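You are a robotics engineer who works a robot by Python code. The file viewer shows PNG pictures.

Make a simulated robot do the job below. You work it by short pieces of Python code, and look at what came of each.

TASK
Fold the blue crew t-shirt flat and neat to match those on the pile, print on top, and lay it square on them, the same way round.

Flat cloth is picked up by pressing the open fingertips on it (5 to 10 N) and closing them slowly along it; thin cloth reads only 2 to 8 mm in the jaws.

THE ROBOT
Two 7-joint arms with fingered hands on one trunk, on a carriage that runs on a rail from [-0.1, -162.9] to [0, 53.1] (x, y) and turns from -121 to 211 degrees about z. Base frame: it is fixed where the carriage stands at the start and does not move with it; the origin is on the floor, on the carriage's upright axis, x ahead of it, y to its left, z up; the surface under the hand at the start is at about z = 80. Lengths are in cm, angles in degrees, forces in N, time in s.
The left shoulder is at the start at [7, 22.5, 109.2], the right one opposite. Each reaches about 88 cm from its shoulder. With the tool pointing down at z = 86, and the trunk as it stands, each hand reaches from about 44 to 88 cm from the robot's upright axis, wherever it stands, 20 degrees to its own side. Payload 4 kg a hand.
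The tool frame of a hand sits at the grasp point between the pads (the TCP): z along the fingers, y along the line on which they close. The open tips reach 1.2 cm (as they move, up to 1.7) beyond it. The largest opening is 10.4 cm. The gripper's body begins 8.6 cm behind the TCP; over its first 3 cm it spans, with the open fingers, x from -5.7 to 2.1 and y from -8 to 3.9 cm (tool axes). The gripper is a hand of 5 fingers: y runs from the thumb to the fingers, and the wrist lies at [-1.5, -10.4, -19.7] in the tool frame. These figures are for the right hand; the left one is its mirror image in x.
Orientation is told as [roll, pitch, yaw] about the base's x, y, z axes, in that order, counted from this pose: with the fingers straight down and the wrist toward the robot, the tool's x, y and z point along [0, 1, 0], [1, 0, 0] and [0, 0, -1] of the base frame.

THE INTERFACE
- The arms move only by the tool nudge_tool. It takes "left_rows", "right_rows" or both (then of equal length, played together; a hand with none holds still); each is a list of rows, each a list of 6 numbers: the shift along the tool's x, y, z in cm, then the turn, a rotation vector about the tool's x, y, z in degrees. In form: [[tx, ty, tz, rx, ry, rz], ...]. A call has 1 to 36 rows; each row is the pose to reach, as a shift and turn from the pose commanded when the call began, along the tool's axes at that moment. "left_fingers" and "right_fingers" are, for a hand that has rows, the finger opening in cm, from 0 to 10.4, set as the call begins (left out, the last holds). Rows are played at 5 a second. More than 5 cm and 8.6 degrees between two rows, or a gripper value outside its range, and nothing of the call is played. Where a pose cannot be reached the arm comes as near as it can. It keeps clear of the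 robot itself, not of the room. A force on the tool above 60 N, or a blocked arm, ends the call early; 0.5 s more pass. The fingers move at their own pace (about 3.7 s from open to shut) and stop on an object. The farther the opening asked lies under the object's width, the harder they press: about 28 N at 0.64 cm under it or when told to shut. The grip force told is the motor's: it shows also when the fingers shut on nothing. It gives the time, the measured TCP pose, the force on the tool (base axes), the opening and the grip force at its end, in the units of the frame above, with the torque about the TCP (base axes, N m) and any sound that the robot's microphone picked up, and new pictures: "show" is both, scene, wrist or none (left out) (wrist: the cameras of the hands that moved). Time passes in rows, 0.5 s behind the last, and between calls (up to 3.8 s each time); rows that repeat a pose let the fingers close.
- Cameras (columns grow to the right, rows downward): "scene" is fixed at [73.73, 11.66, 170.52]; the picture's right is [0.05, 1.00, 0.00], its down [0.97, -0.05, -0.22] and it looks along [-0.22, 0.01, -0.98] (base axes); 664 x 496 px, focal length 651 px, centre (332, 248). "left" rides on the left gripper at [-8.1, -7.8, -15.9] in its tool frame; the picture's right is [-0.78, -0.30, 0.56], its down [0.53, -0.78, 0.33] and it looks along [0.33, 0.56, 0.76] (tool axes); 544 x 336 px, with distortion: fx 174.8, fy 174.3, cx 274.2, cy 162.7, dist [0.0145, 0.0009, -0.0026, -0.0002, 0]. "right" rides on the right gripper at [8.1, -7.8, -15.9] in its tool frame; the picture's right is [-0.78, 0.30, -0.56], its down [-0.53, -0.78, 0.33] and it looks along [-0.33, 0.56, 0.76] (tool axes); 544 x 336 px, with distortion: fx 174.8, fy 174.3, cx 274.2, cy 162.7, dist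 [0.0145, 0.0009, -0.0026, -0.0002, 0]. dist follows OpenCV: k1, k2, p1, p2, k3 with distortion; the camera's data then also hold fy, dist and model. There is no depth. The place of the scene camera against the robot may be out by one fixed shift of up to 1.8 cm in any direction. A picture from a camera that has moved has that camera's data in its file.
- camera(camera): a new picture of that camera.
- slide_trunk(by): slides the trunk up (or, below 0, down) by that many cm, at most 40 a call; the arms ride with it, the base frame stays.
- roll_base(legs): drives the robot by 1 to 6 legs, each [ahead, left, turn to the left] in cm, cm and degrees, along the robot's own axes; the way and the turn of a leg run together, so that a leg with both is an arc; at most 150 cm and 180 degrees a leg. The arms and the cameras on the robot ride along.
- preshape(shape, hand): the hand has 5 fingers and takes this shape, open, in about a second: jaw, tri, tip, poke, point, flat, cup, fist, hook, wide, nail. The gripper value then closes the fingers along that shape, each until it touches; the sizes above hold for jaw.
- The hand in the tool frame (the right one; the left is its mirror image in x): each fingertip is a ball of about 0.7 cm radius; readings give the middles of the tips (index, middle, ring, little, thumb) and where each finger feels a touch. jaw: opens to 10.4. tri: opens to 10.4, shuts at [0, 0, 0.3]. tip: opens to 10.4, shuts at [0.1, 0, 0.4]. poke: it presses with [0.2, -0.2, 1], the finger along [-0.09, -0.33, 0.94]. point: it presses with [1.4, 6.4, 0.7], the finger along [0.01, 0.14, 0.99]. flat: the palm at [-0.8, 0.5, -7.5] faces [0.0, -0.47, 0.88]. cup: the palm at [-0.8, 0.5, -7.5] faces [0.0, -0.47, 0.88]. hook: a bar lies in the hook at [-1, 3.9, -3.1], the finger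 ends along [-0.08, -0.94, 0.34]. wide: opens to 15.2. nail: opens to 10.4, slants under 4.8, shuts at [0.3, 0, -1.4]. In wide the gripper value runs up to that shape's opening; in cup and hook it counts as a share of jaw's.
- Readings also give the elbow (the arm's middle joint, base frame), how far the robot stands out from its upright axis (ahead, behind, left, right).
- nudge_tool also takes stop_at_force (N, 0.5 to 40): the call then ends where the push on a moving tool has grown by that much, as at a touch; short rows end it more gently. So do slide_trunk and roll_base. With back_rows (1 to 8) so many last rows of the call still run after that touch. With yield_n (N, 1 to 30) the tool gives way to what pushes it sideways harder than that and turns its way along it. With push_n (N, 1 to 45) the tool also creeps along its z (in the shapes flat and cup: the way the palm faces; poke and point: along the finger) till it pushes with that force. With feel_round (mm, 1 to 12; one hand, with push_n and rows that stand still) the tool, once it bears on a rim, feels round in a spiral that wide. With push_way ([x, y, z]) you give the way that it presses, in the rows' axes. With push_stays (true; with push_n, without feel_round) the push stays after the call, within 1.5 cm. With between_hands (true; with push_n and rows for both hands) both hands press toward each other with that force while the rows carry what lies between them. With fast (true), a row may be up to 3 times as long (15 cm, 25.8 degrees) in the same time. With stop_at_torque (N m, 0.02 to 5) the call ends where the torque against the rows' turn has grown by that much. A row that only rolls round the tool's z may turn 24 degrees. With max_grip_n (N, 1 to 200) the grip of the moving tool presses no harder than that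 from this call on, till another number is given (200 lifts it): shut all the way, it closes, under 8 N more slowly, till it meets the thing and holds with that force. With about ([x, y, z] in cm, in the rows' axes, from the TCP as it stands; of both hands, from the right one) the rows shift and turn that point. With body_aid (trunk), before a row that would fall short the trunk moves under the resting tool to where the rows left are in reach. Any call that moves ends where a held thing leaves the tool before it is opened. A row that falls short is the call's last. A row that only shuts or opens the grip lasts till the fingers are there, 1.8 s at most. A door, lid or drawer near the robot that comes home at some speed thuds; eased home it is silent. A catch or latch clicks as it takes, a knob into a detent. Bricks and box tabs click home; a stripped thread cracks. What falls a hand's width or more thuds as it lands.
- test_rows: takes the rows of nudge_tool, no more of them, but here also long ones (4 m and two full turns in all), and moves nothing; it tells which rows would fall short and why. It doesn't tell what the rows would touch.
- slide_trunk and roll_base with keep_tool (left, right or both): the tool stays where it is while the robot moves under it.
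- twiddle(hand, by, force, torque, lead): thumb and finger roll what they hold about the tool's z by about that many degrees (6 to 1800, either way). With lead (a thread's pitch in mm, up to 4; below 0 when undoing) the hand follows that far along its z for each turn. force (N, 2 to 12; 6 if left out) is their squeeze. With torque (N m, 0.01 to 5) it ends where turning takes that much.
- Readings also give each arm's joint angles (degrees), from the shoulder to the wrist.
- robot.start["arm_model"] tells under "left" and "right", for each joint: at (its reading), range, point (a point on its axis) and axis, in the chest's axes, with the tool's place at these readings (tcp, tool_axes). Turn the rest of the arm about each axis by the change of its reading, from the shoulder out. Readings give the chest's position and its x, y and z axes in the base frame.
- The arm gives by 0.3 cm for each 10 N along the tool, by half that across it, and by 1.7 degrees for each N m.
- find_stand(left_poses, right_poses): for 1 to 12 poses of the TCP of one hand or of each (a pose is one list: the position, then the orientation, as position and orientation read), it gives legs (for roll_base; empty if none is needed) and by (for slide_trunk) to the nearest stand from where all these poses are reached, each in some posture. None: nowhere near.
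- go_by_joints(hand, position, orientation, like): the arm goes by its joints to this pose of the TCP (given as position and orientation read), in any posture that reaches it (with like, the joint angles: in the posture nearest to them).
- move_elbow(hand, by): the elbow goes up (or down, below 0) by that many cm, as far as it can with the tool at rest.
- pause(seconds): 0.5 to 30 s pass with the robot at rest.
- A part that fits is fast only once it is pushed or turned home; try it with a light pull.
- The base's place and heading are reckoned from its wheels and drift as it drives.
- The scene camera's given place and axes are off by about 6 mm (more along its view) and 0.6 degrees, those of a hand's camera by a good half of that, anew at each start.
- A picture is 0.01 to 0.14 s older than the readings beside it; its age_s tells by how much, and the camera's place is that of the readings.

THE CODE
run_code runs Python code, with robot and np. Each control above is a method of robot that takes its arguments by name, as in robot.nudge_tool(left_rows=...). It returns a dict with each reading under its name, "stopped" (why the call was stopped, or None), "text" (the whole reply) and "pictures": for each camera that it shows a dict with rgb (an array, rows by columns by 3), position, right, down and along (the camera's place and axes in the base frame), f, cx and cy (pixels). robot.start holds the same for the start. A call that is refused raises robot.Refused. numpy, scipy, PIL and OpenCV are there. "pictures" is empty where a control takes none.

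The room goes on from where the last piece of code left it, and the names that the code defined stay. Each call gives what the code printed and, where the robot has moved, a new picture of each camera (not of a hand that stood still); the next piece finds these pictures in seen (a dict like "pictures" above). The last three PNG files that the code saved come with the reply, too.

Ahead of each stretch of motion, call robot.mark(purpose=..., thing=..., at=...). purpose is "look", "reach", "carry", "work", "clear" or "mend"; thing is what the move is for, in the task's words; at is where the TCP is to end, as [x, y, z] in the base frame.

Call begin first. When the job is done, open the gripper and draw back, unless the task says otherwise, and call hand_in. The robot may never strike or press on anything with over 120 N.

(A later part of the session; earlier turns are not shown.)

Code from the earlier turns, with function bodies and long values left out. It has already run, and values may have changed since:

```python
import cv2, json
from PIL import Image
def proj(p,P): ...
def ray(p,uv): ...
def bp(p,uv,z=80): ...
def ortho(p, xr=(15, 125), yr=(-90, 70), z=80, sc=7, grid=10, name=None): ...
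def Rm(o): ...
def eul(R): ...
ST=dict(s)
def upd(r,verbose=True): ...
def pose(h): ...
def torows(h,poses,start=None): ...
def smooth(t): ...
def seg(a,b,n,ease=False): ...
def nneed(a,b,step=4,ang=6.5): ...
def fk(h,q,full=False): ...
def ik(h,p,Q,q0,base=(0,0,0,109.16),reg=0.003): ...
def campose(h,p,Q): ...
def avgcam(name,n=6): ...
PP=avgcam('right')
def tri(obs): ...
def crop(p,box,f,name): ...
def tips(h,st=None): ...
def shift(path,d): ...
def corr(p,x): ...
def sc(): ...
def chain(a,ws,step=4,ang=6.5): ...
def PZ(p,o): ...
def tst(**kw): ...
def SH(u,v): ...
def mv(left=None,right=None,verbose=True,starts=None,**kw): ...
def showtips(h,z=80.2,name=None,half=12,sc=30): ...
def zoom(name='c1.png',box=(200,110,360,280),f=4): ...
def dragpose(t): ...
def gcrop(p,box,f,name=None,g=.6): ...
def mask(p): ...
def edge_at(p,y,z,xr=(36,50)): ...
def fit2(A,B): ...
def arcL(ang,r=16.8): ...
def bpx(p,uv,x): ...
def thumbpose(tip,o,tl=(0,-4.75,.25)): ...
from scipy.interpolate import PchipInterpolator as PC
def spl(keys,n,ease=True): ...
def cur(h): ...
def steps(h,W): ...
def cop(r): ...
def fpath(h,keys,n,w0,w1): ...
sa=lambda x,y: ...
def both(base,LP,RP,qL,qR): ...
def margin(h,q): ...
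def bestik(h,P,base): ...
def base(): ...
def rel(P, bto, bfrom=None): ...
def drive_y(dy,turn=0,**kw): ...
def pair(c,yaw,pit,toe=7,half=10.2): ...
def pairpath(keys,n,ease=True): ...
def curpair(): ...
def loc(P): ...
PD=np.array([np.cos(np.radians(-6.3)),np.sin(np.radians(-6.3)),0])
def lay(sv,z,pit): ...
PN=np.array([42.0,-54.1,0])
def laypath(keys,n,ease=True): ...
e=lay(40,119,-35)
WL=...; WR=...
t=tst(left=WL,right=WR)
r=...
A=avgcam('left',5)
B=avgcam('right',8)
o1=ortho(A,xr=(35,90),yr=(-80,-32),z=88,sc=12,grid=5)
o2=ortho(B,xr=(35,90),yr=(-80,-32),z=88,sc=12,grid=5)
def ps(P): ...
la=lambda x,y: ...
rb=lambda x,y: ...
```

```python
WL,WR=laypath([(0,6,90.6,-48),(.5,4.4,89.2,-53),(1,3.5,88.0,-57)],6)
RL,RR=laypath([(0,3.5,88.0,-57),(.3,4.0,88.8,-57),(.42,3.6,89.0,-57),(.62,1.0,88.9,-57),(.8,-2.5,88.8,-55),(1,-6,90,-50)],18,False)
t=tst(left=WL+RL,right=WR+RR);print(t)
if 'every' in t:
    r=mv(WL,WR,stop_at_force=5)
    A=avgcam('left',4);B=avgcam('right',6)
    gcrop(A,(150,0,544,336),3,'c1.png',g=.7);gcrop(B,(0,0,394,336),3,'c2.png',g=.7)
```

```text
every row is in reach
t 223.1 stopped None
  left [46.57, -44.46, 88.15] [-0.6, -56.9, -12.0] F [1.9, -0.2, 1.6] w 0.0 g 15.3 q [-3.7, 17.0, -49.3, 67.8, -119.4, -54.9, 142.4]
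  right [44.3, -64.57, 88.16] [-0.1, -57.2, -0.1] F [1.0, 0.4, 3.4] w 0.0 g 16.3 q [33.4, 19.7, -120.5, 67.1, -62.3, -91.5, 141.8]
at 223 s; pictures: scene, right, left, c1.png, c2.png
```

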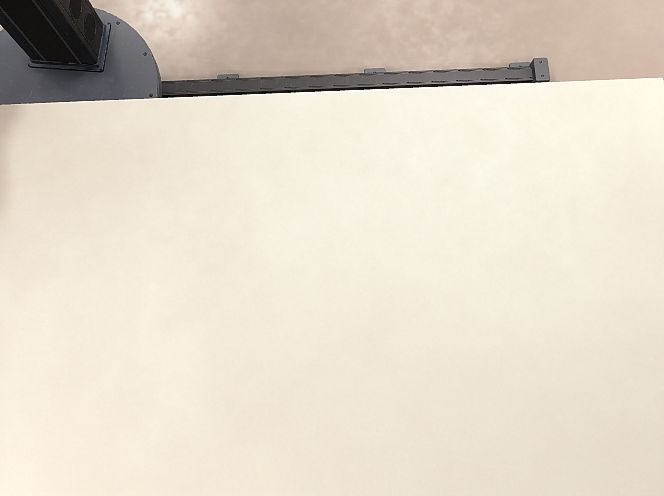

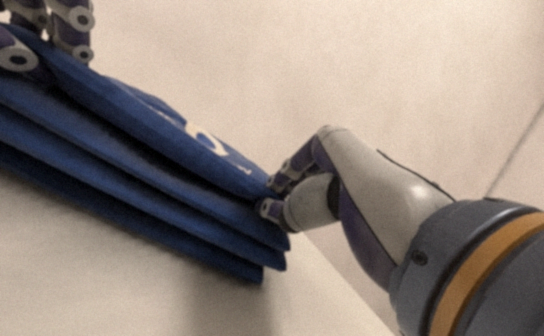

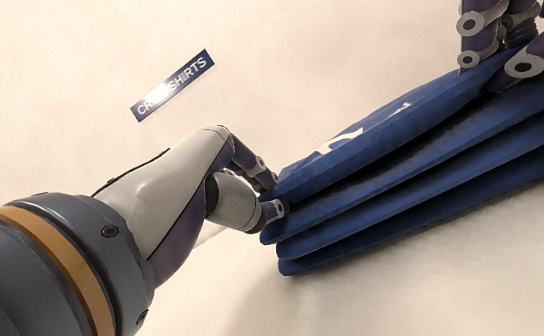

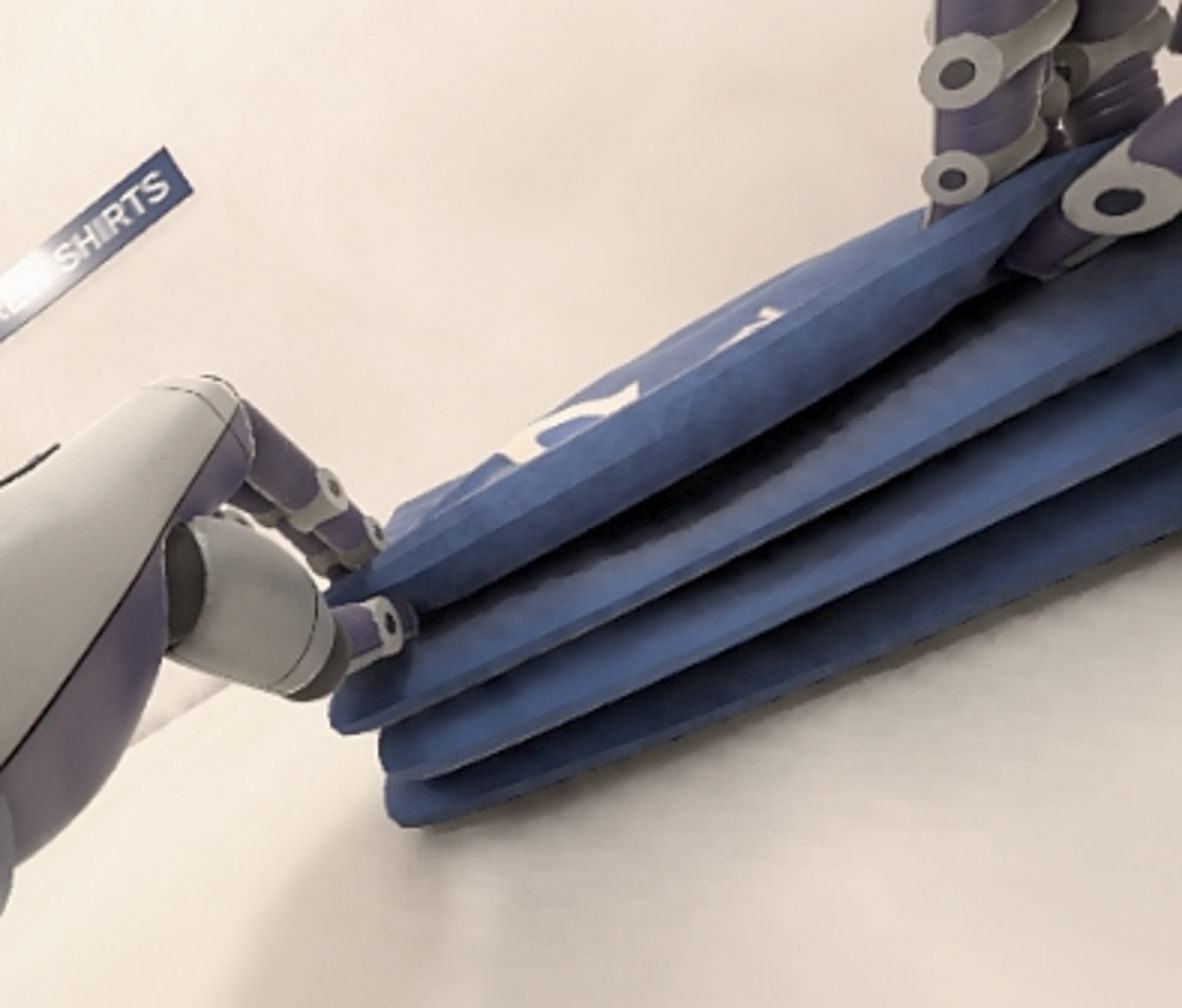

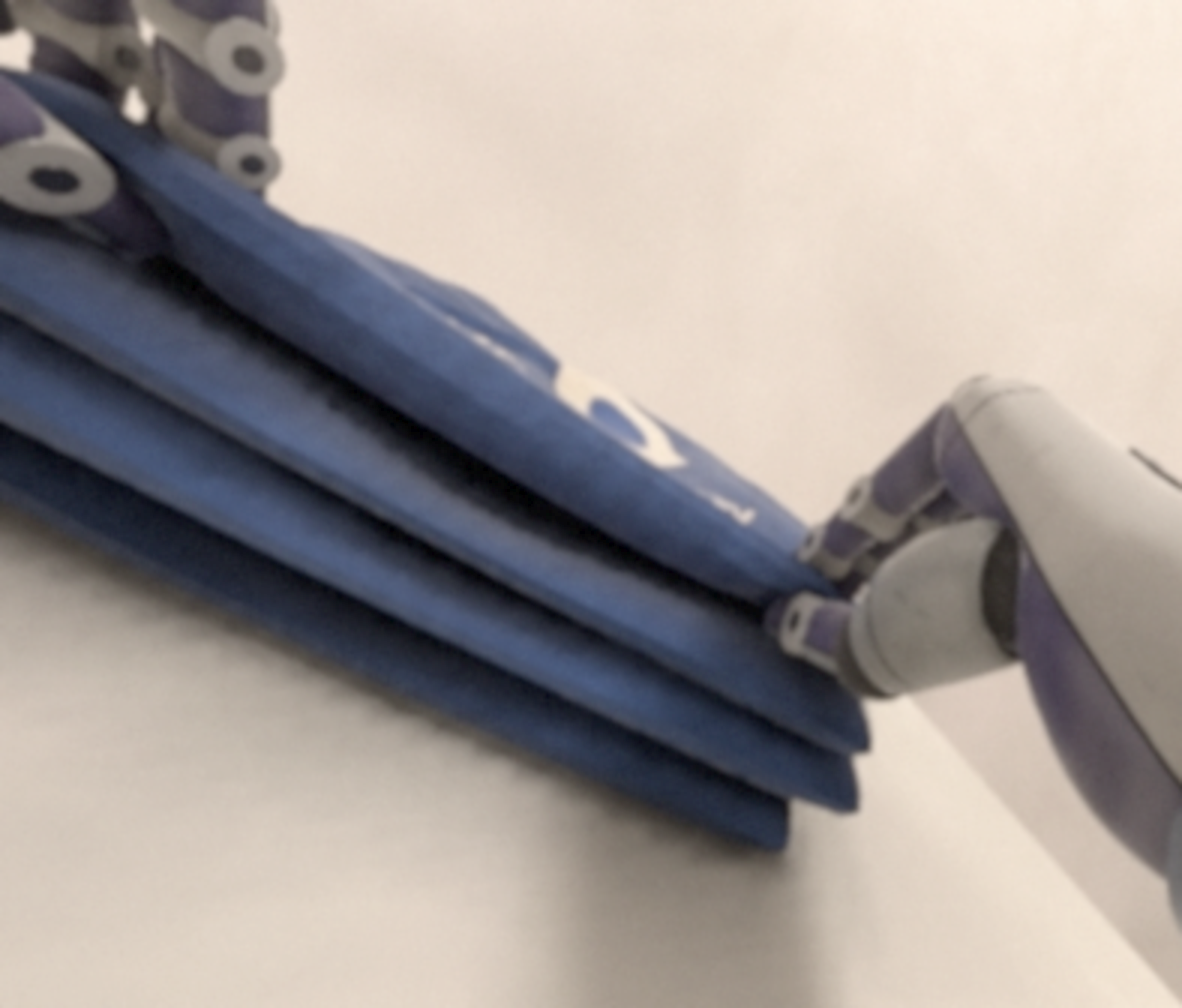

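```python
WL,WR=laypath([(0,3.5,88.15,-57),(.5,3.1,88.6,-57),(1,2.7,88.6,-57)],2,False)
r=mv(WL,WR,verbose=False)
robot.mark(purpose='clear',thing='folded blue t-shirt on the pile',at=list(lay(-6,90,-50)[0][0]))
RL,RR=laypath([(0,2.7,88.6,-57),(.33,2.9,89.0,-57),(.42,2.6,89.0,-57),(.62,0.2,88.8,-57),(.8,-3,88.8,-55),(1,-6,90,-50)],17,False)
t=tst(left=RL,right=RR);print(t)
if 'every' in t:
    r=mv(RL,RR,left_fingers=3.2,right_fingers=3.2)
    A=avgcam('left',4);B=avgcam('right',6)
    gcrop(A,(150,0,544,336),3,'c1.png',g=.7);gcrop(B,(0,0,394,336),3,'c2.png',g=.7)
```

```text
every row is in reach
t 228.1 stopped None
  left [37.07, -43.37, 89.99] [0.0, -50.4, -12.4] F [1.1, 0.2, -0.2] w 3.26 g 0.0 q [-18.9, 22.4, -47.0, 86.7, -114.9, -51.6, 130.2]
  right [34.86, -63.53, 90.05] [-0.1, -50.0, -0.2] F [0.2, -0.3, 0.0] w 3.17 g 0.1 q [28.2, 27.8, -119.0, 87.0, -65.9, -95.2, 129.5]
at 228 s; pictures: scene, right, left, c1.png, c2.png
```

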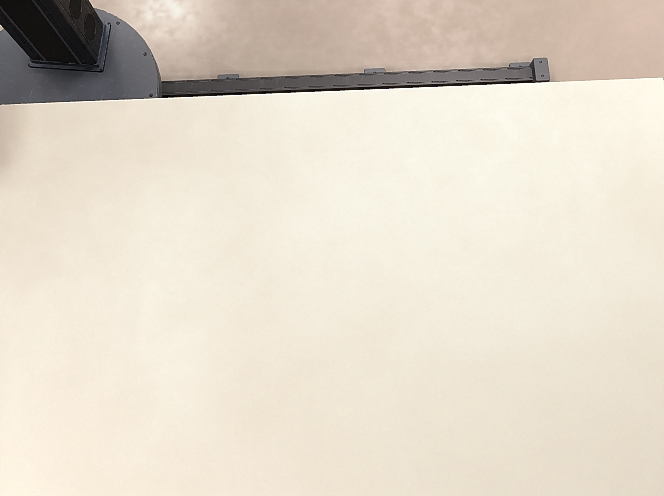

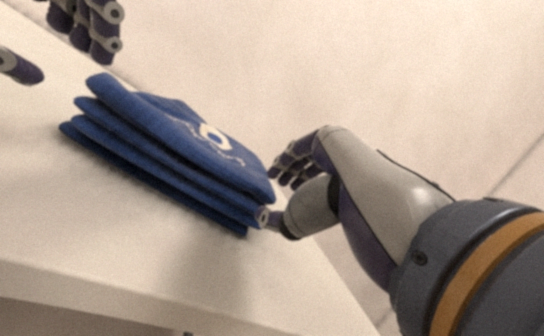

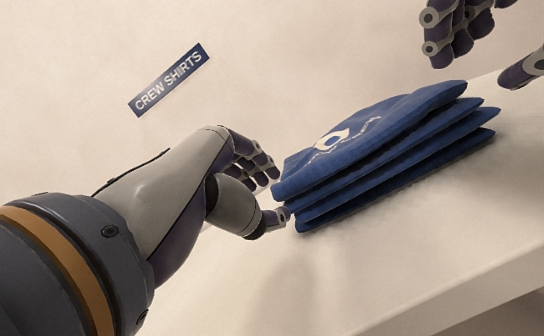

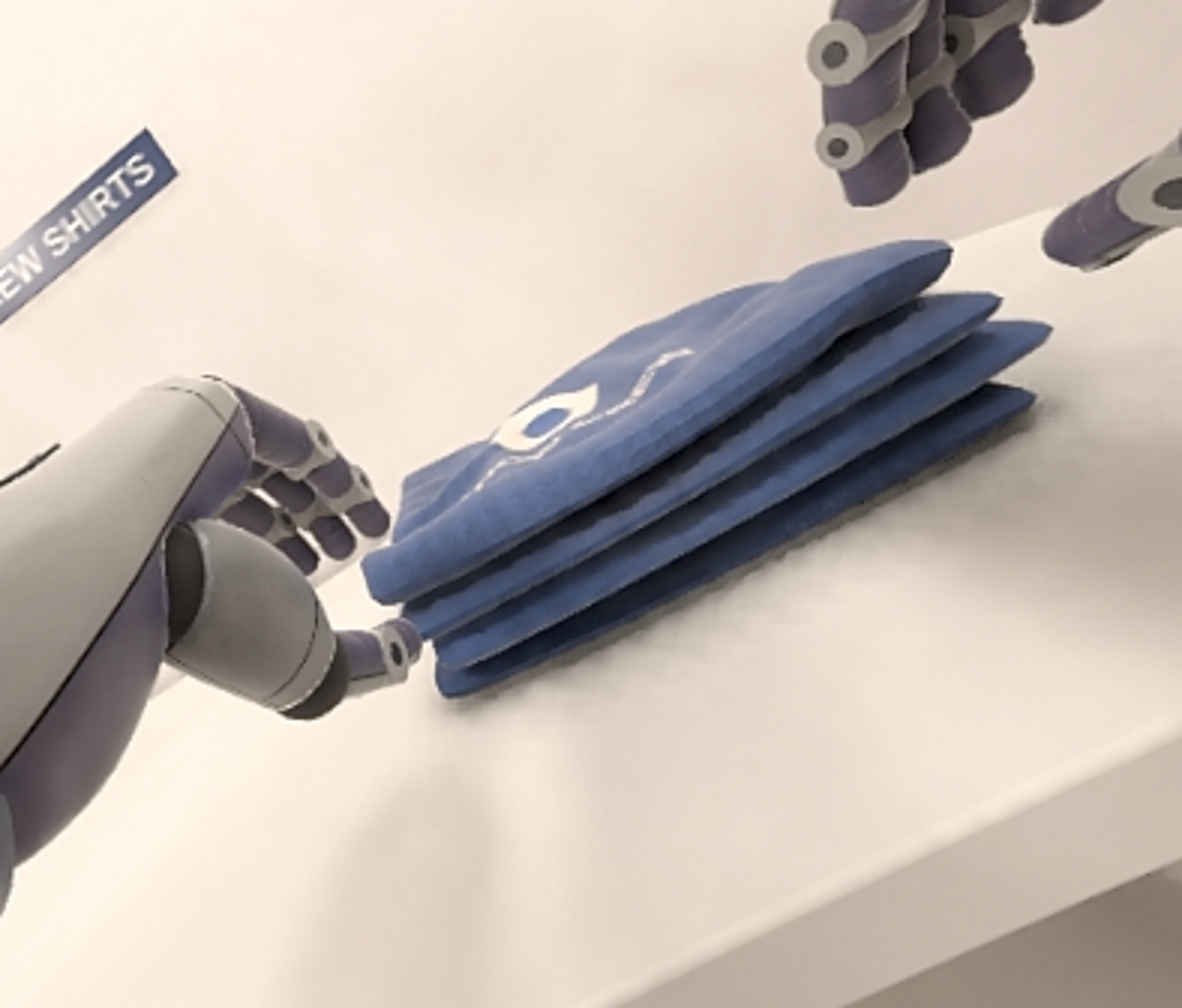

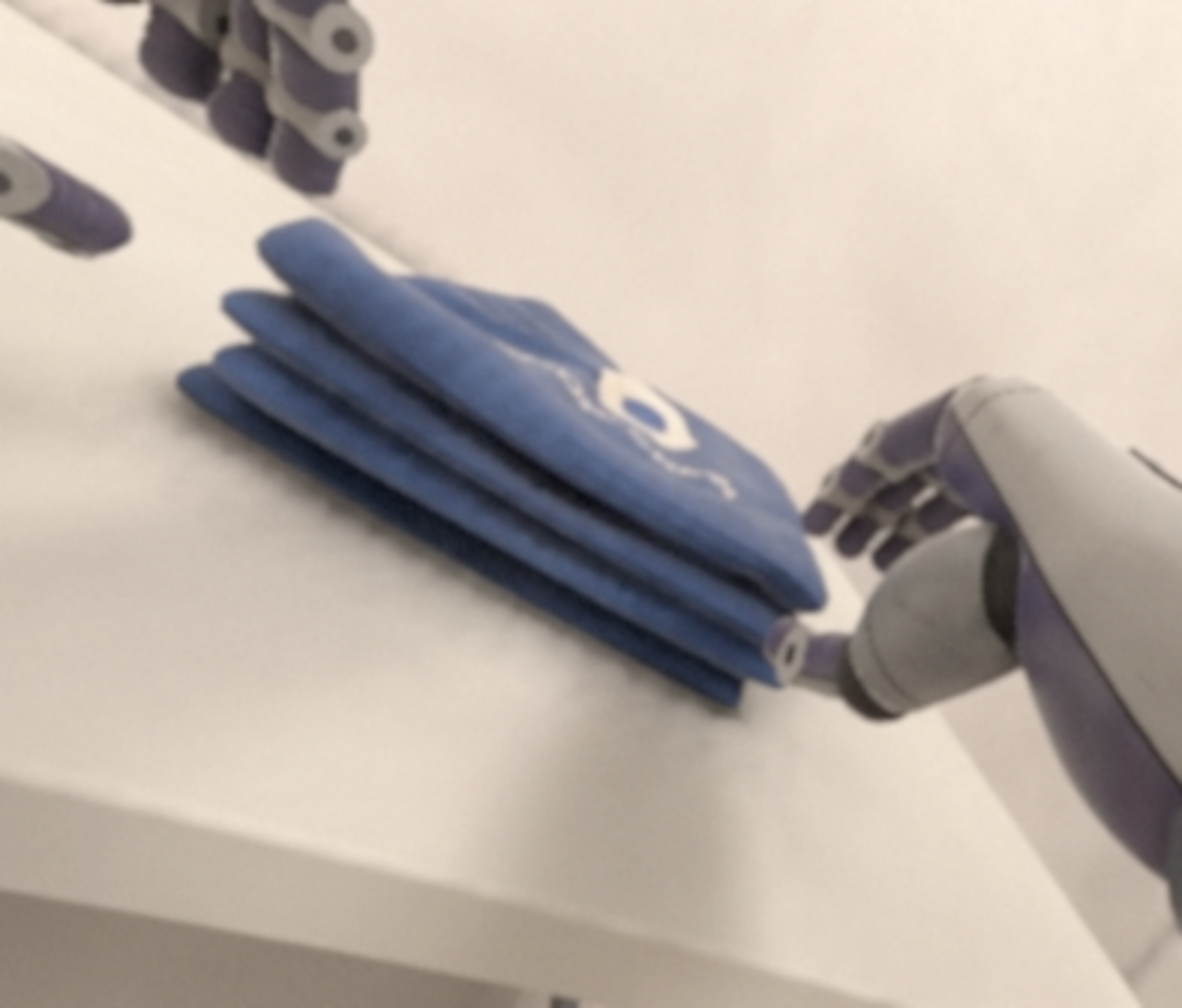

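```python
LA,LB=A,B
eL=PZ([54,-36,112],[0,0,-6]);eR=PZ([50,-76,112],[0,0,-6])
WL=spl([(0,*cur('left')),(.35,[39,-41.5,99],[0,-35,-10]),(1,eL[0],[0,0,-6])],15)
WR=spl([(0,*cur('right')),(.35,[36.5,-66.5,99],[0,-35,-2]),(1,eR[0],[0,0,-6])],15)
t=tst(left=WL,right=WR);print(t,steps('left',WL))
robot.mark(purpose='clear',thing='hands clear of the pile',at=list(eL[0]))
if 'every' in t:
    r=mv(WL,WR,left_fingers=8,right_fingers=8)
    A=avgcam('left',6);B=avgcam('right',10)
    gcrop(A,(230,60,544,336),4,'c1.png',g=.75);gcrop(B,(0,60,314,336),4,'c2.png',g=.75)
    o0=ortho(PP,xr=(35,85),yr=(-76,-36),z=85,sc=12,grid=5);o1=ortho(A,xr=(35,85),yr=(-76,-36),z=87.5,sc=12,grid=5);o2=ortho(B,xr=(35,85),yr=(-76,-36),z=87.5,sc=12,grid=5)
    Image.fromarray(np.hstack([o0,o1,o2])).save('c3.png')
```

```text
every row is in reach (np.float64(2.5), np.float64(4.1))
t 232.4 stopped None
  left [54.18, -35.99, 111.82] [0.0, 0.3, -6.0] F [-0.1, 0.0, -0.1] w 7.89 g 0.1 q [19.8, 27.5, -22.8, 118.9, 16.7, -91.8, 32.4]
  right [49.99, -76.09, 111.88] [0.2, 0.0, -6.3] F [-0.4, 0.0, -0.2] w 8.08 g 0.0 q [79.0, 55.3, -100.1, 117.8, 38.1, -63.4, 77.5]
at 232 s; pictures: scene, right, left, c1.png, c2.png, c3.png
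```

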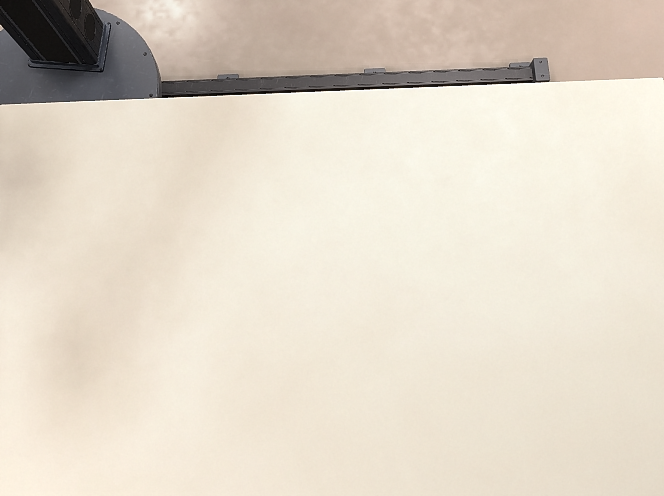

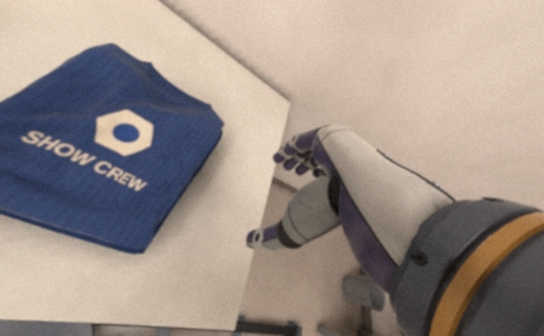

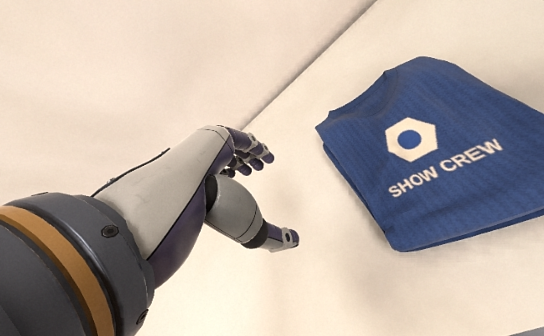

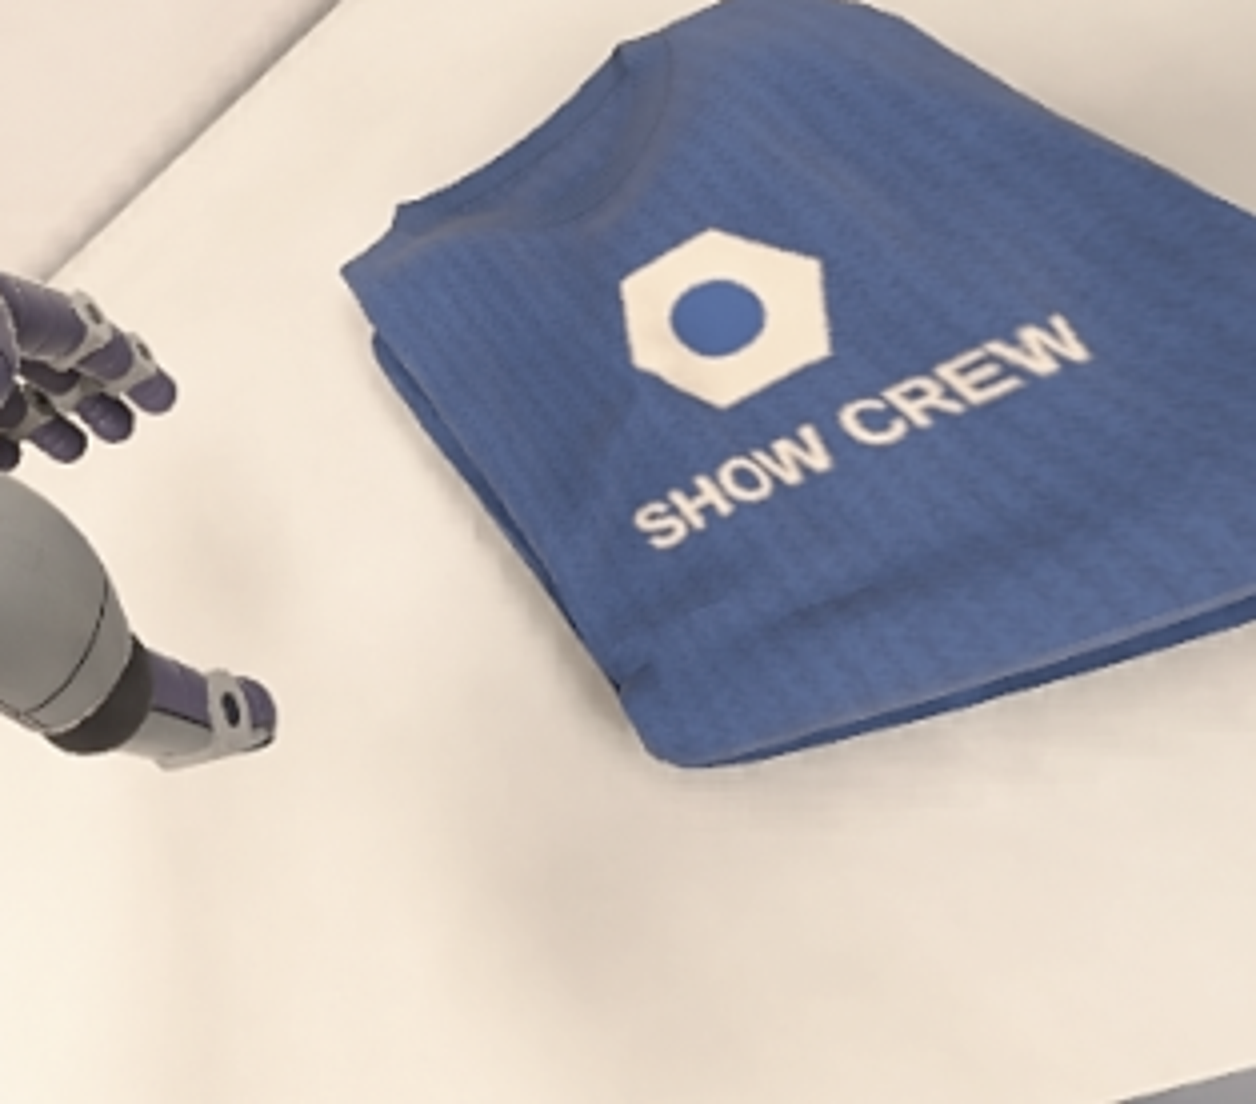

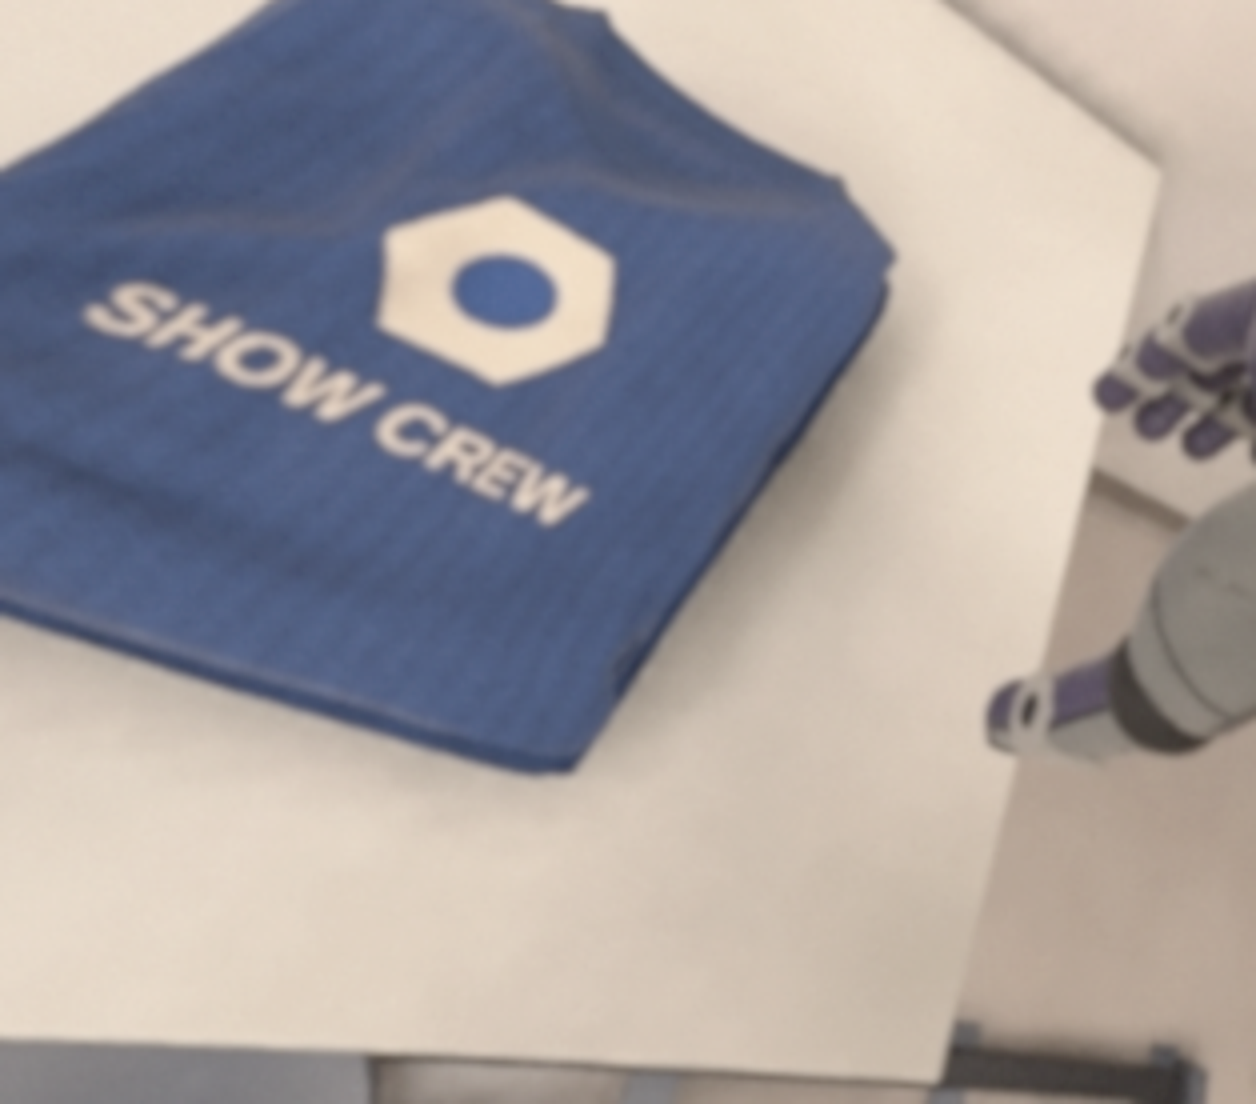

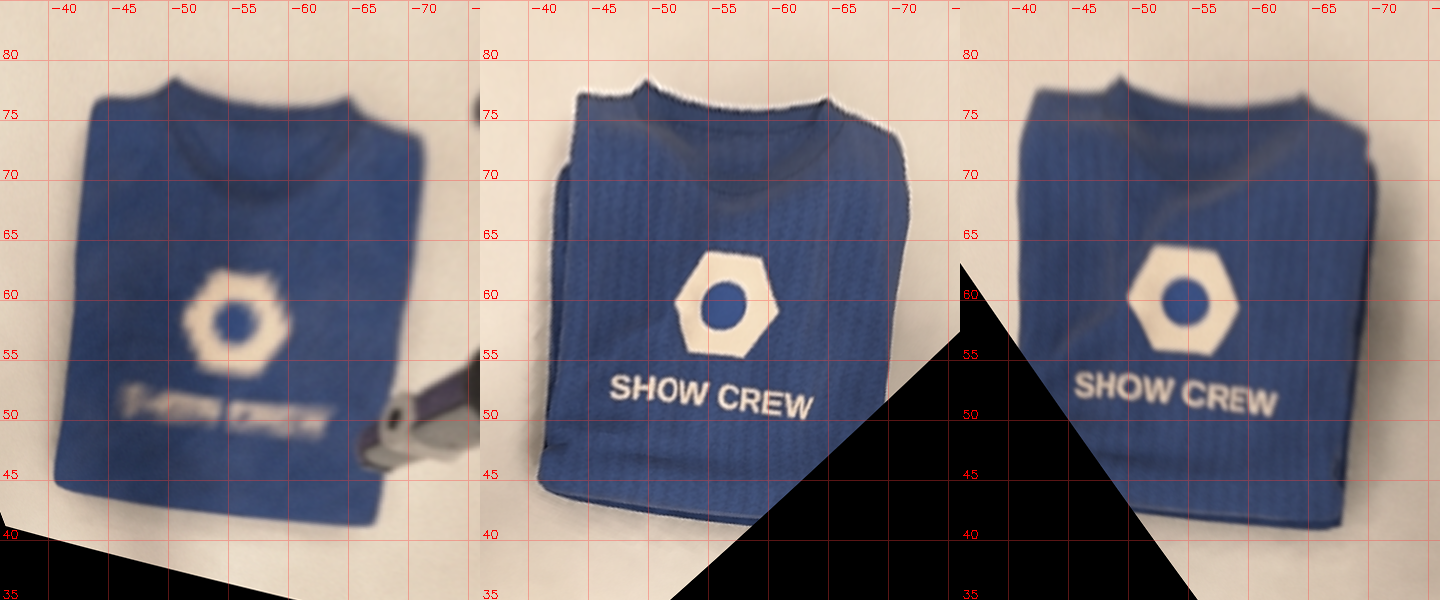

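```python
la=lambda x,y:(230+x/4-.38,60+y/4-.38);rb=lambda x,y:(x/4-.38,60+y/4-.38)
M=dict(logo=((717,318),(504,291)),hexL=((632,366),(378,325)),hexTL=((622,278),(386,237)),hexTR=((713,228),(507,194)),hexR=((822,262),(616,259)),hexBR=((831,355),(606,342)),hexBL=((723,410),(499,387)),S=((657,527),(118,308)),W=((1058,342),(556,503)),tipL=((398,205),(606,12)),tipR=((617,46),(839,178)))
for k,(a,b) in M.items():
    X,e=tri([(A,la(*a)),(B,rb(*b))]);print(k,ps(X),np.round(e,1).tolist())
def hmap(A,B,zs=np.arange(84,93,.2)):
    cs=[]
    for z in zs:
        a=ortho(A,(38,82),(-74,-38),z,5,0).astype(np.float32).mean(-1);b=ortho(B,(38,82),(-74,-38),z,5,0).astype(np.float32).mean(-1)
        hp=lambda x:cv2.GaussianBlur(x,(0,0),1.5)-cv2.GaussianBlur(x,(0,0),5)
        a,b=hp(np.log(a+10)),hp(np.log(b+10));g=lambda x:cv2.GaussianBlur(x,(0,0),7)
        cs.append(g(a*b)/np.sqrt(g(a*a)*g(b*b)+1e-10))
    cs=np.array(cs);return zs[cs.argmax(0)],cs.max(0)
H,C=hmap(A,B)
print('y:   ',' '.join(f'{-38-j/5:6.0f}' for j in range(20,170,15)))
for i in range(20,205,15): print(f'x={82-i/5:3.0f}',' '.join(f'{H[i,j]:6.1f}' if C[i,j]>.55 else '     .' for j in range(20,170,15)))
```

```text
logo [[16.7, 0.4, 90.0]] [[-0.3, -0.4], [-0.4, 0.4]]
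hexL [[15.4, 3.8, 88.0]] [[7.4, 6.8], [5.8, -9.1]]
hexTL [[16.5, 3.2, 94.9]] [[8.2, 7.5], [6.0, -10.4]]
hexTR [[17.4, 0.3, 97.0]] [[-0.6, -0.8], [-0.7, 0.8]]
hexR [[17.0, -2.9, 94.1]] [[-5.8, -10.2], [-8.6, 7.6]]
hexBR [[15.7, -3.1, 87.3]] [[-6.0, -10.6], [-9.3, 7.8]]
hexBL [[15.5, 0.6, 80.2]] [[-0.2, -0.3], [-0.3, 0.3]]
S [[9.4, 7.9, 89.8]] [[0.1, 0.2], [0.2, -0.2]]
W [[9.6, -6.8, 89.7]] [[-0.4, -0.3], [-0.2, 0.3]]
tipL [[35.2, 8.2, 88.1]] [[-0.3, -0.4], [-0.3, 0.4]]
tipR [[35.4, -6.6, 88.0]] [[-0.3, -0.4], [-0.2, 0.4]]
y:       -42    -45    -48    -51    -54    -57    -60    -63    -66    -69
x= 78   90.6   90.4   88.6   88.2   87.2   89.6   90.0   88.6   87.8   87.4
x= 75   90.6   90.6   88.6   88.2   87.6   89.0   89.6   88.4   87.8   88.4
x= 72   91.0   91.0   89.6   89.2   89.6   90.2   90.0   89.2   88.6   89.0
x= 69   89.8   89.8   91.2      .   92.2   92.2   91.6   91.2   89.2   88.8
x= 66   89.4   89.4      .      .   91.4   91.6   89.8      .   89.2   89.0
x= 63   89.0   89.0      .   91.6   91.6   90.2   90.2      .   88.8   88.8
x= 60   89.0   88.8   91.0   91.2   90.6   90.0   90.0   90.0   88.4   88.4
x= 57      .      .   90.4   90.2   89.8   89.6   89.8   90.0   88.2   88.4
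x= 54      .      .   89.6   89.8   89.6   89.4   89.4   89.4      .      .
x= 51      .      .      .   89.8   89.6   89.4   89.6   89.4      .      .
x= 48      .      .      .   84.0   89.4   89.2   84.6      .      .      .
x= 45      .      .      .      .   84.0      .      .      .      .      .
x= 42      .      .      .      .   84.0      .      .      .      .      .
at 232 s; pictures: none, as the robot has not moved
```

```python
A1,B1_=A,B;H1,C1=H,C
PLf=np.array([-PD[1],PD[0],0])
def palm(sv,l,z,yaw,pit=-25):
    Q=Rm([0,pit,yaw]);return (PN+PD*sv+PLf*l+[0,0,z]-Q@np.array([-.8,.5,-7.5]),Q)
h1=palm(22,1.5,96,32);h2=palm(22,1.5,92,32)
WR=spl([(0,*cur('right')),(.8,h1[0],[0,-25,32]),(1,h2[0],[0,-25,32])],16)
t=tst(right=WR+[palm(22,1.5,86.5,32)]);print(t,steps('right',WR),h2[0])
if 'every' in t:
    robot.mark(purpose='work',thing='folded blue t-shirt, pressed flat',at=list(palm(22,1.5,87.5,32)[0]))
    r=upd(robot.preshape(shape='flat',hand='right'),False);print(r['right_fingertips'],r['right_width'])
    P=h2;print('tips at hover',ps(P[0]+np.array(r['right_fingertips'])@P[1].T))
```

```text
right hand would fall short: row 17 (row 17: the arm is stretched; short by 5.6 cm and 0.0 degrees; the last pose is in reach with the trunk moved by -15.0 cm; with body_aid the robot looks for a place from which the rows are in reach) (np.float64(3.9), np.float64(5.4)) [ 65.91151537 -52.90525822  84.99138247]
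at 232 s; pictures: scene
```

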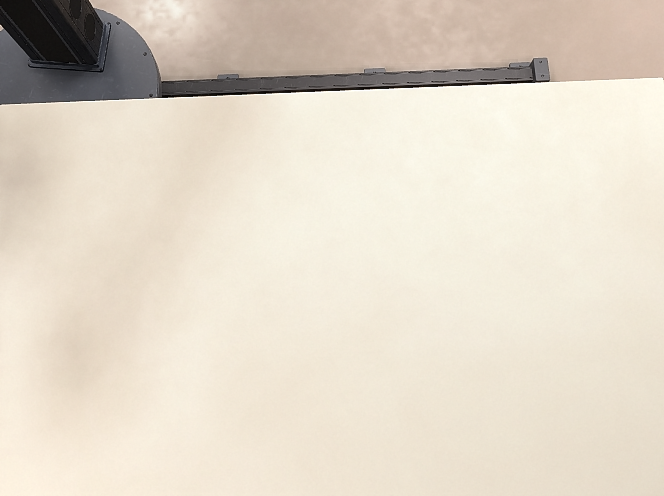

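```python
from PIL import Image
p=robot.camera(camera='scene')['pictures']['scene']
Image.fromarray(p['rgb']).resize((1328,992),Image.LANCZOS).save('/tmp/now_scene.png')
l=robot.camera(camera='left')['pictures']['left']
r_=robot.camera(camera='right')['pictures']['right']
Image.fromarray(l['rgb']).resize((1088,672),Image.LANCZOS).save('/tmp/now_left.png')
Image.fromarray(r_['rgb']).resize((1088,672),Image.LANCZOS).save('/tmp/now_right.png')
print(ST['text'] if 'text' in ST else ST.keys())
```

```text
time_s: 232.4
left_position: [54.18, -35.99, 111.82]
left_orientation: [0.0, 0.3, -6.0]
left_ft_force: [-0.1, 0.0, -0.1]
left_moment: [-0.02, -0.02, 0.0]
left_width: 7.89
left_finger_force: 0.1
left_shape: jaw
left_fingertips: [[-0.61, 4.68, 0.38], [1.09, 4.7, 0.41], [2.8, 4.88, 0.04], [4.26, 4.64, -1.43], [0.02, -4.81, 0.3]]
left_joint angles: [19.8, 27.5, -22.8, 118.9, 16.7, -91.8, 32.4]
left_elbow: [23.5, -14.5, 115.9]
right_position: [49.99, -76.09, 111.88]
right_orientation: [0.2, 0.0, -6.3]
right_ft_force: [-0.4, 0.0, -0.2]
right_moment: [0.0, -0.07, 0.0]
right_width: 8.08
right_finger_force: 0.0
right_shape: jaw
right_fingertips: [[0.6, 4.72, 0.42], [-1.12, 4.73, 0.44], [-2.7, 4.87, -0.03], [-4.32, 4.84, -1.49], [0.07, -4.76, 0.39]]
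right_joint angles: [79.0, 55.3, -100.1, 117.8, 38.1, -63.4, 77.5]
right_elbow: [21.4, -101.7, 139.7]
left joints allow a turn about the tool's z of: [220.0, -60.0]
right joints allow a turn about the tool's z of: [110.0, -220.0]
trunk travel left (down, up): [-93.5, 0.5]
robot x, y, heading: [0.09, -49.44, -6.9]
stands out: [60.0, 28.0, 125.0, 136.0]
chest position: [-0.04, -49.39, 144.02]
chest axes: [[0.9927, -0.1206, 0.0003], [0.1206, 0.9927, 0.0], [-0.0003, 0.0, 1.0]]
at 232 s; pictures: now_scene.png, now_left.png, now_right.png
```

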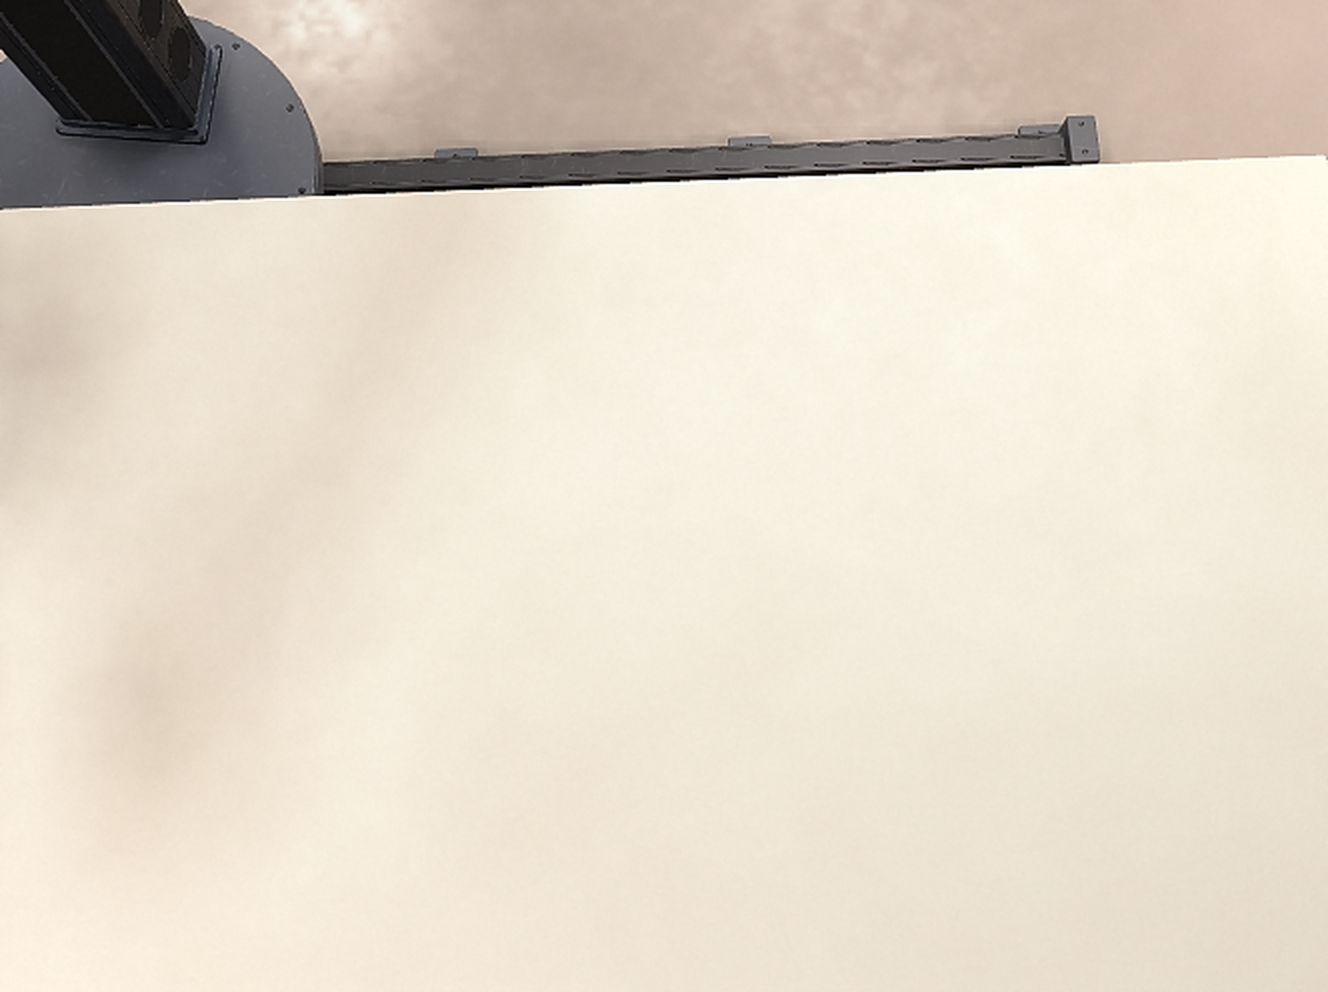

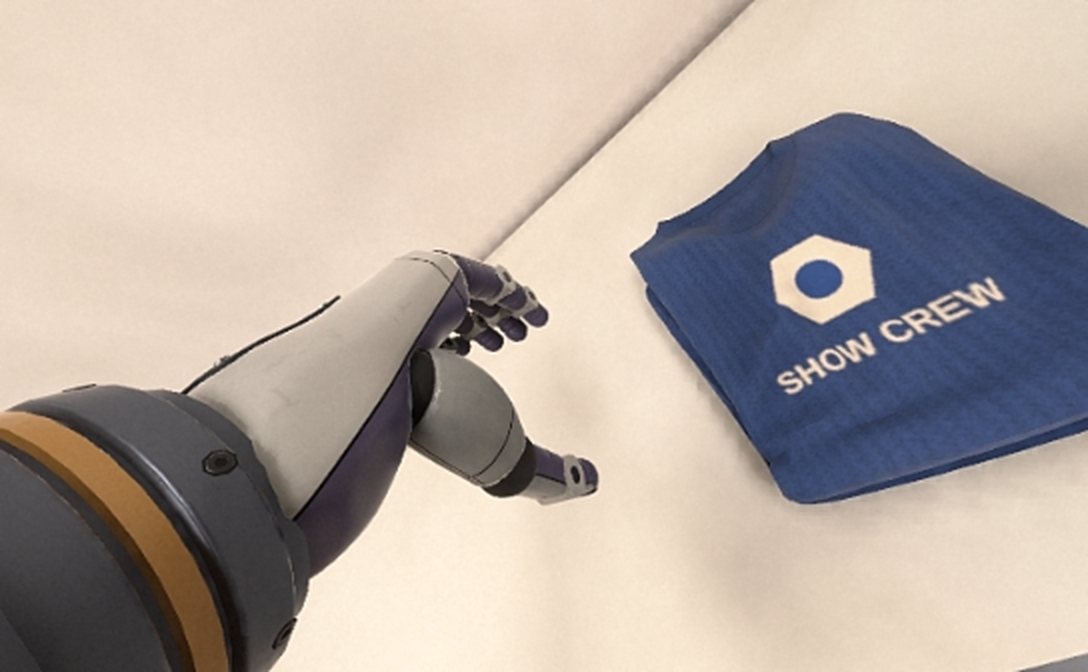

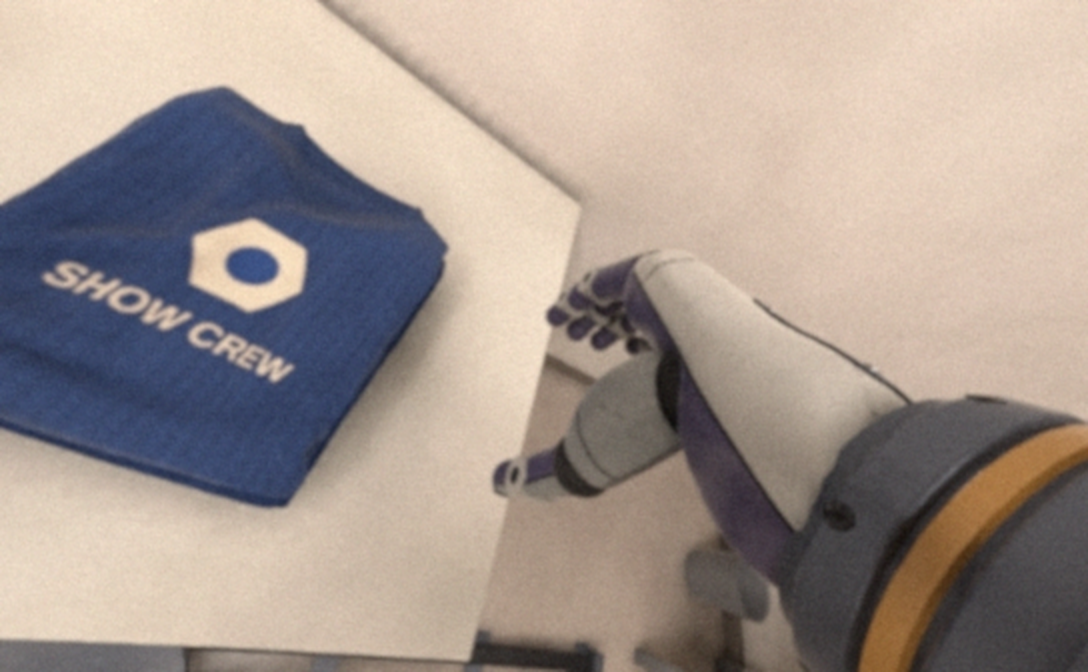

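```python
for yaw in (15,25,32):
  for z in (106,109):
    P=palm(22,1.5,z,yaw,-24)
    W=seg(pose('right'),P,12,True)
    print(yaw,z,P[0].round(1),steps('right',W),tst(right=W))
Q=Rm([0,-24,25]);P=palm(22,1.5,87.5,25,-24)
for n,v in dict(palm=[-.8,.5,-7.5],wrist=[-1.5,-10.4,-19.7],cam=[8.1,-7.8,-15.9],tip=[-1,10.6,-1.9]).items():
    print(n,ps(P[0]+Q@np.array(v)))
print(robot.find_stand(right_poses=[list(P[0])+[0,-24,25]])['text'])
import matplotlib
print(H1.shape if hasattr(H1,'shape') else type(H1))
```

```text
15 106 [ 66.3 -53.6  98.9] (np.float64(3.2), np.float64(3.3)) every row is in reach
15 109 [ 66.3 -53.6 101.9] (np.float64(3.1), np.float64(3.3)) every row is in reach
25 106 [ 66.  -53.2  98.9] (np.float64(3.2), np.float64(4.1)) every row is in reach
25 109 [ 66.  -53.2 101.9] (np.float64(3.1), np.float64(4.1)) every row is in reach
32 106 [ 65.8 -53.   98.9] (np.float64(3.2), np.float64(4.7)) every row is in reach
32 109 [ 65.8 -53.  101.9] (np.float64(3.1), np.float64(4.7)) every row is in reach
palm [[22.0, 1.5, 87.5]]
wrist [[9.6, -6.8, 94.2]]
cam [[8.0, 3.4, 91.8]]
tip [[31.9, 7.3, 86.5]]
legs: []
by: -30.0
Traceback (most recent call last):
  File "code83", line 10, in <module>
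    import matplotlib
ModuleNotFoundError: No module named 'matplotlib'
at 232 s; pictures: scene
```

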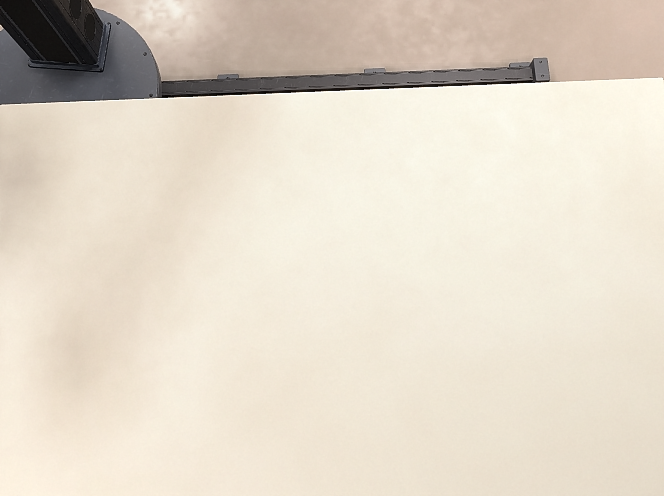

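```python
o=ortho(A1,(38,82),(-74,-38),89.8,20,0)
Hc=cv2.applyColorMap(np.clip((H1-86)/7*255,0,255).astype(np.uint8),cv2.COLORMAP_JET)[...,::-1].copy()
Hc[C1<.45]=0
Hc=cv2.resize(Hc,(o.shape[1],o.shape[0]),interpolation=cv2.INTER_NEAREST)
Image.fromarray(np.hstack([ortho(A1,(38,82),(-74,-38),89.8,20,5).astype(np.uint8),Hc])).save('/tmp/hm.png')
for pit in(-24,-21,-18):
  Q=Rm([0,pit,20]);P=palm(22,1.5,87.5,20,pit)
  print(pit,{n:ps(P[0]+Q@np.array(v))[0] for n,v in dict(palm=[-.8,.5,-7.5],wrist=[-1.5,-10.4,-19.7],cam=[8.1,-7.8,-15.9],tip=[-1,10.6,-1.9]).items()})
```

```text
-24 {'palm': [22.0, 1.5, 87.5], 'wrist': [8.9, -5.7, 94.2], 'cam': [8.2, 4.6, 91.8], 'tip': [32.4, 6.4, 86.5]}
-21 {'palm': [22.0, 1.5, 87.5], 'wrist': [9.3, -5.6, 95.0], 'cam': [8.4, 4.7, 92.4], 'tip': [32.3, 6.4, 85.9]}
-18 {'palm': [22.0, 1.5, 87.5], 'wrist': [9.6, -5.4, 95.7], 'cam': [8.7, 4.8, 92.9], 'tip': [32.3, 6.3, 85.3]}
at 232 s; pictures: hm.png
```

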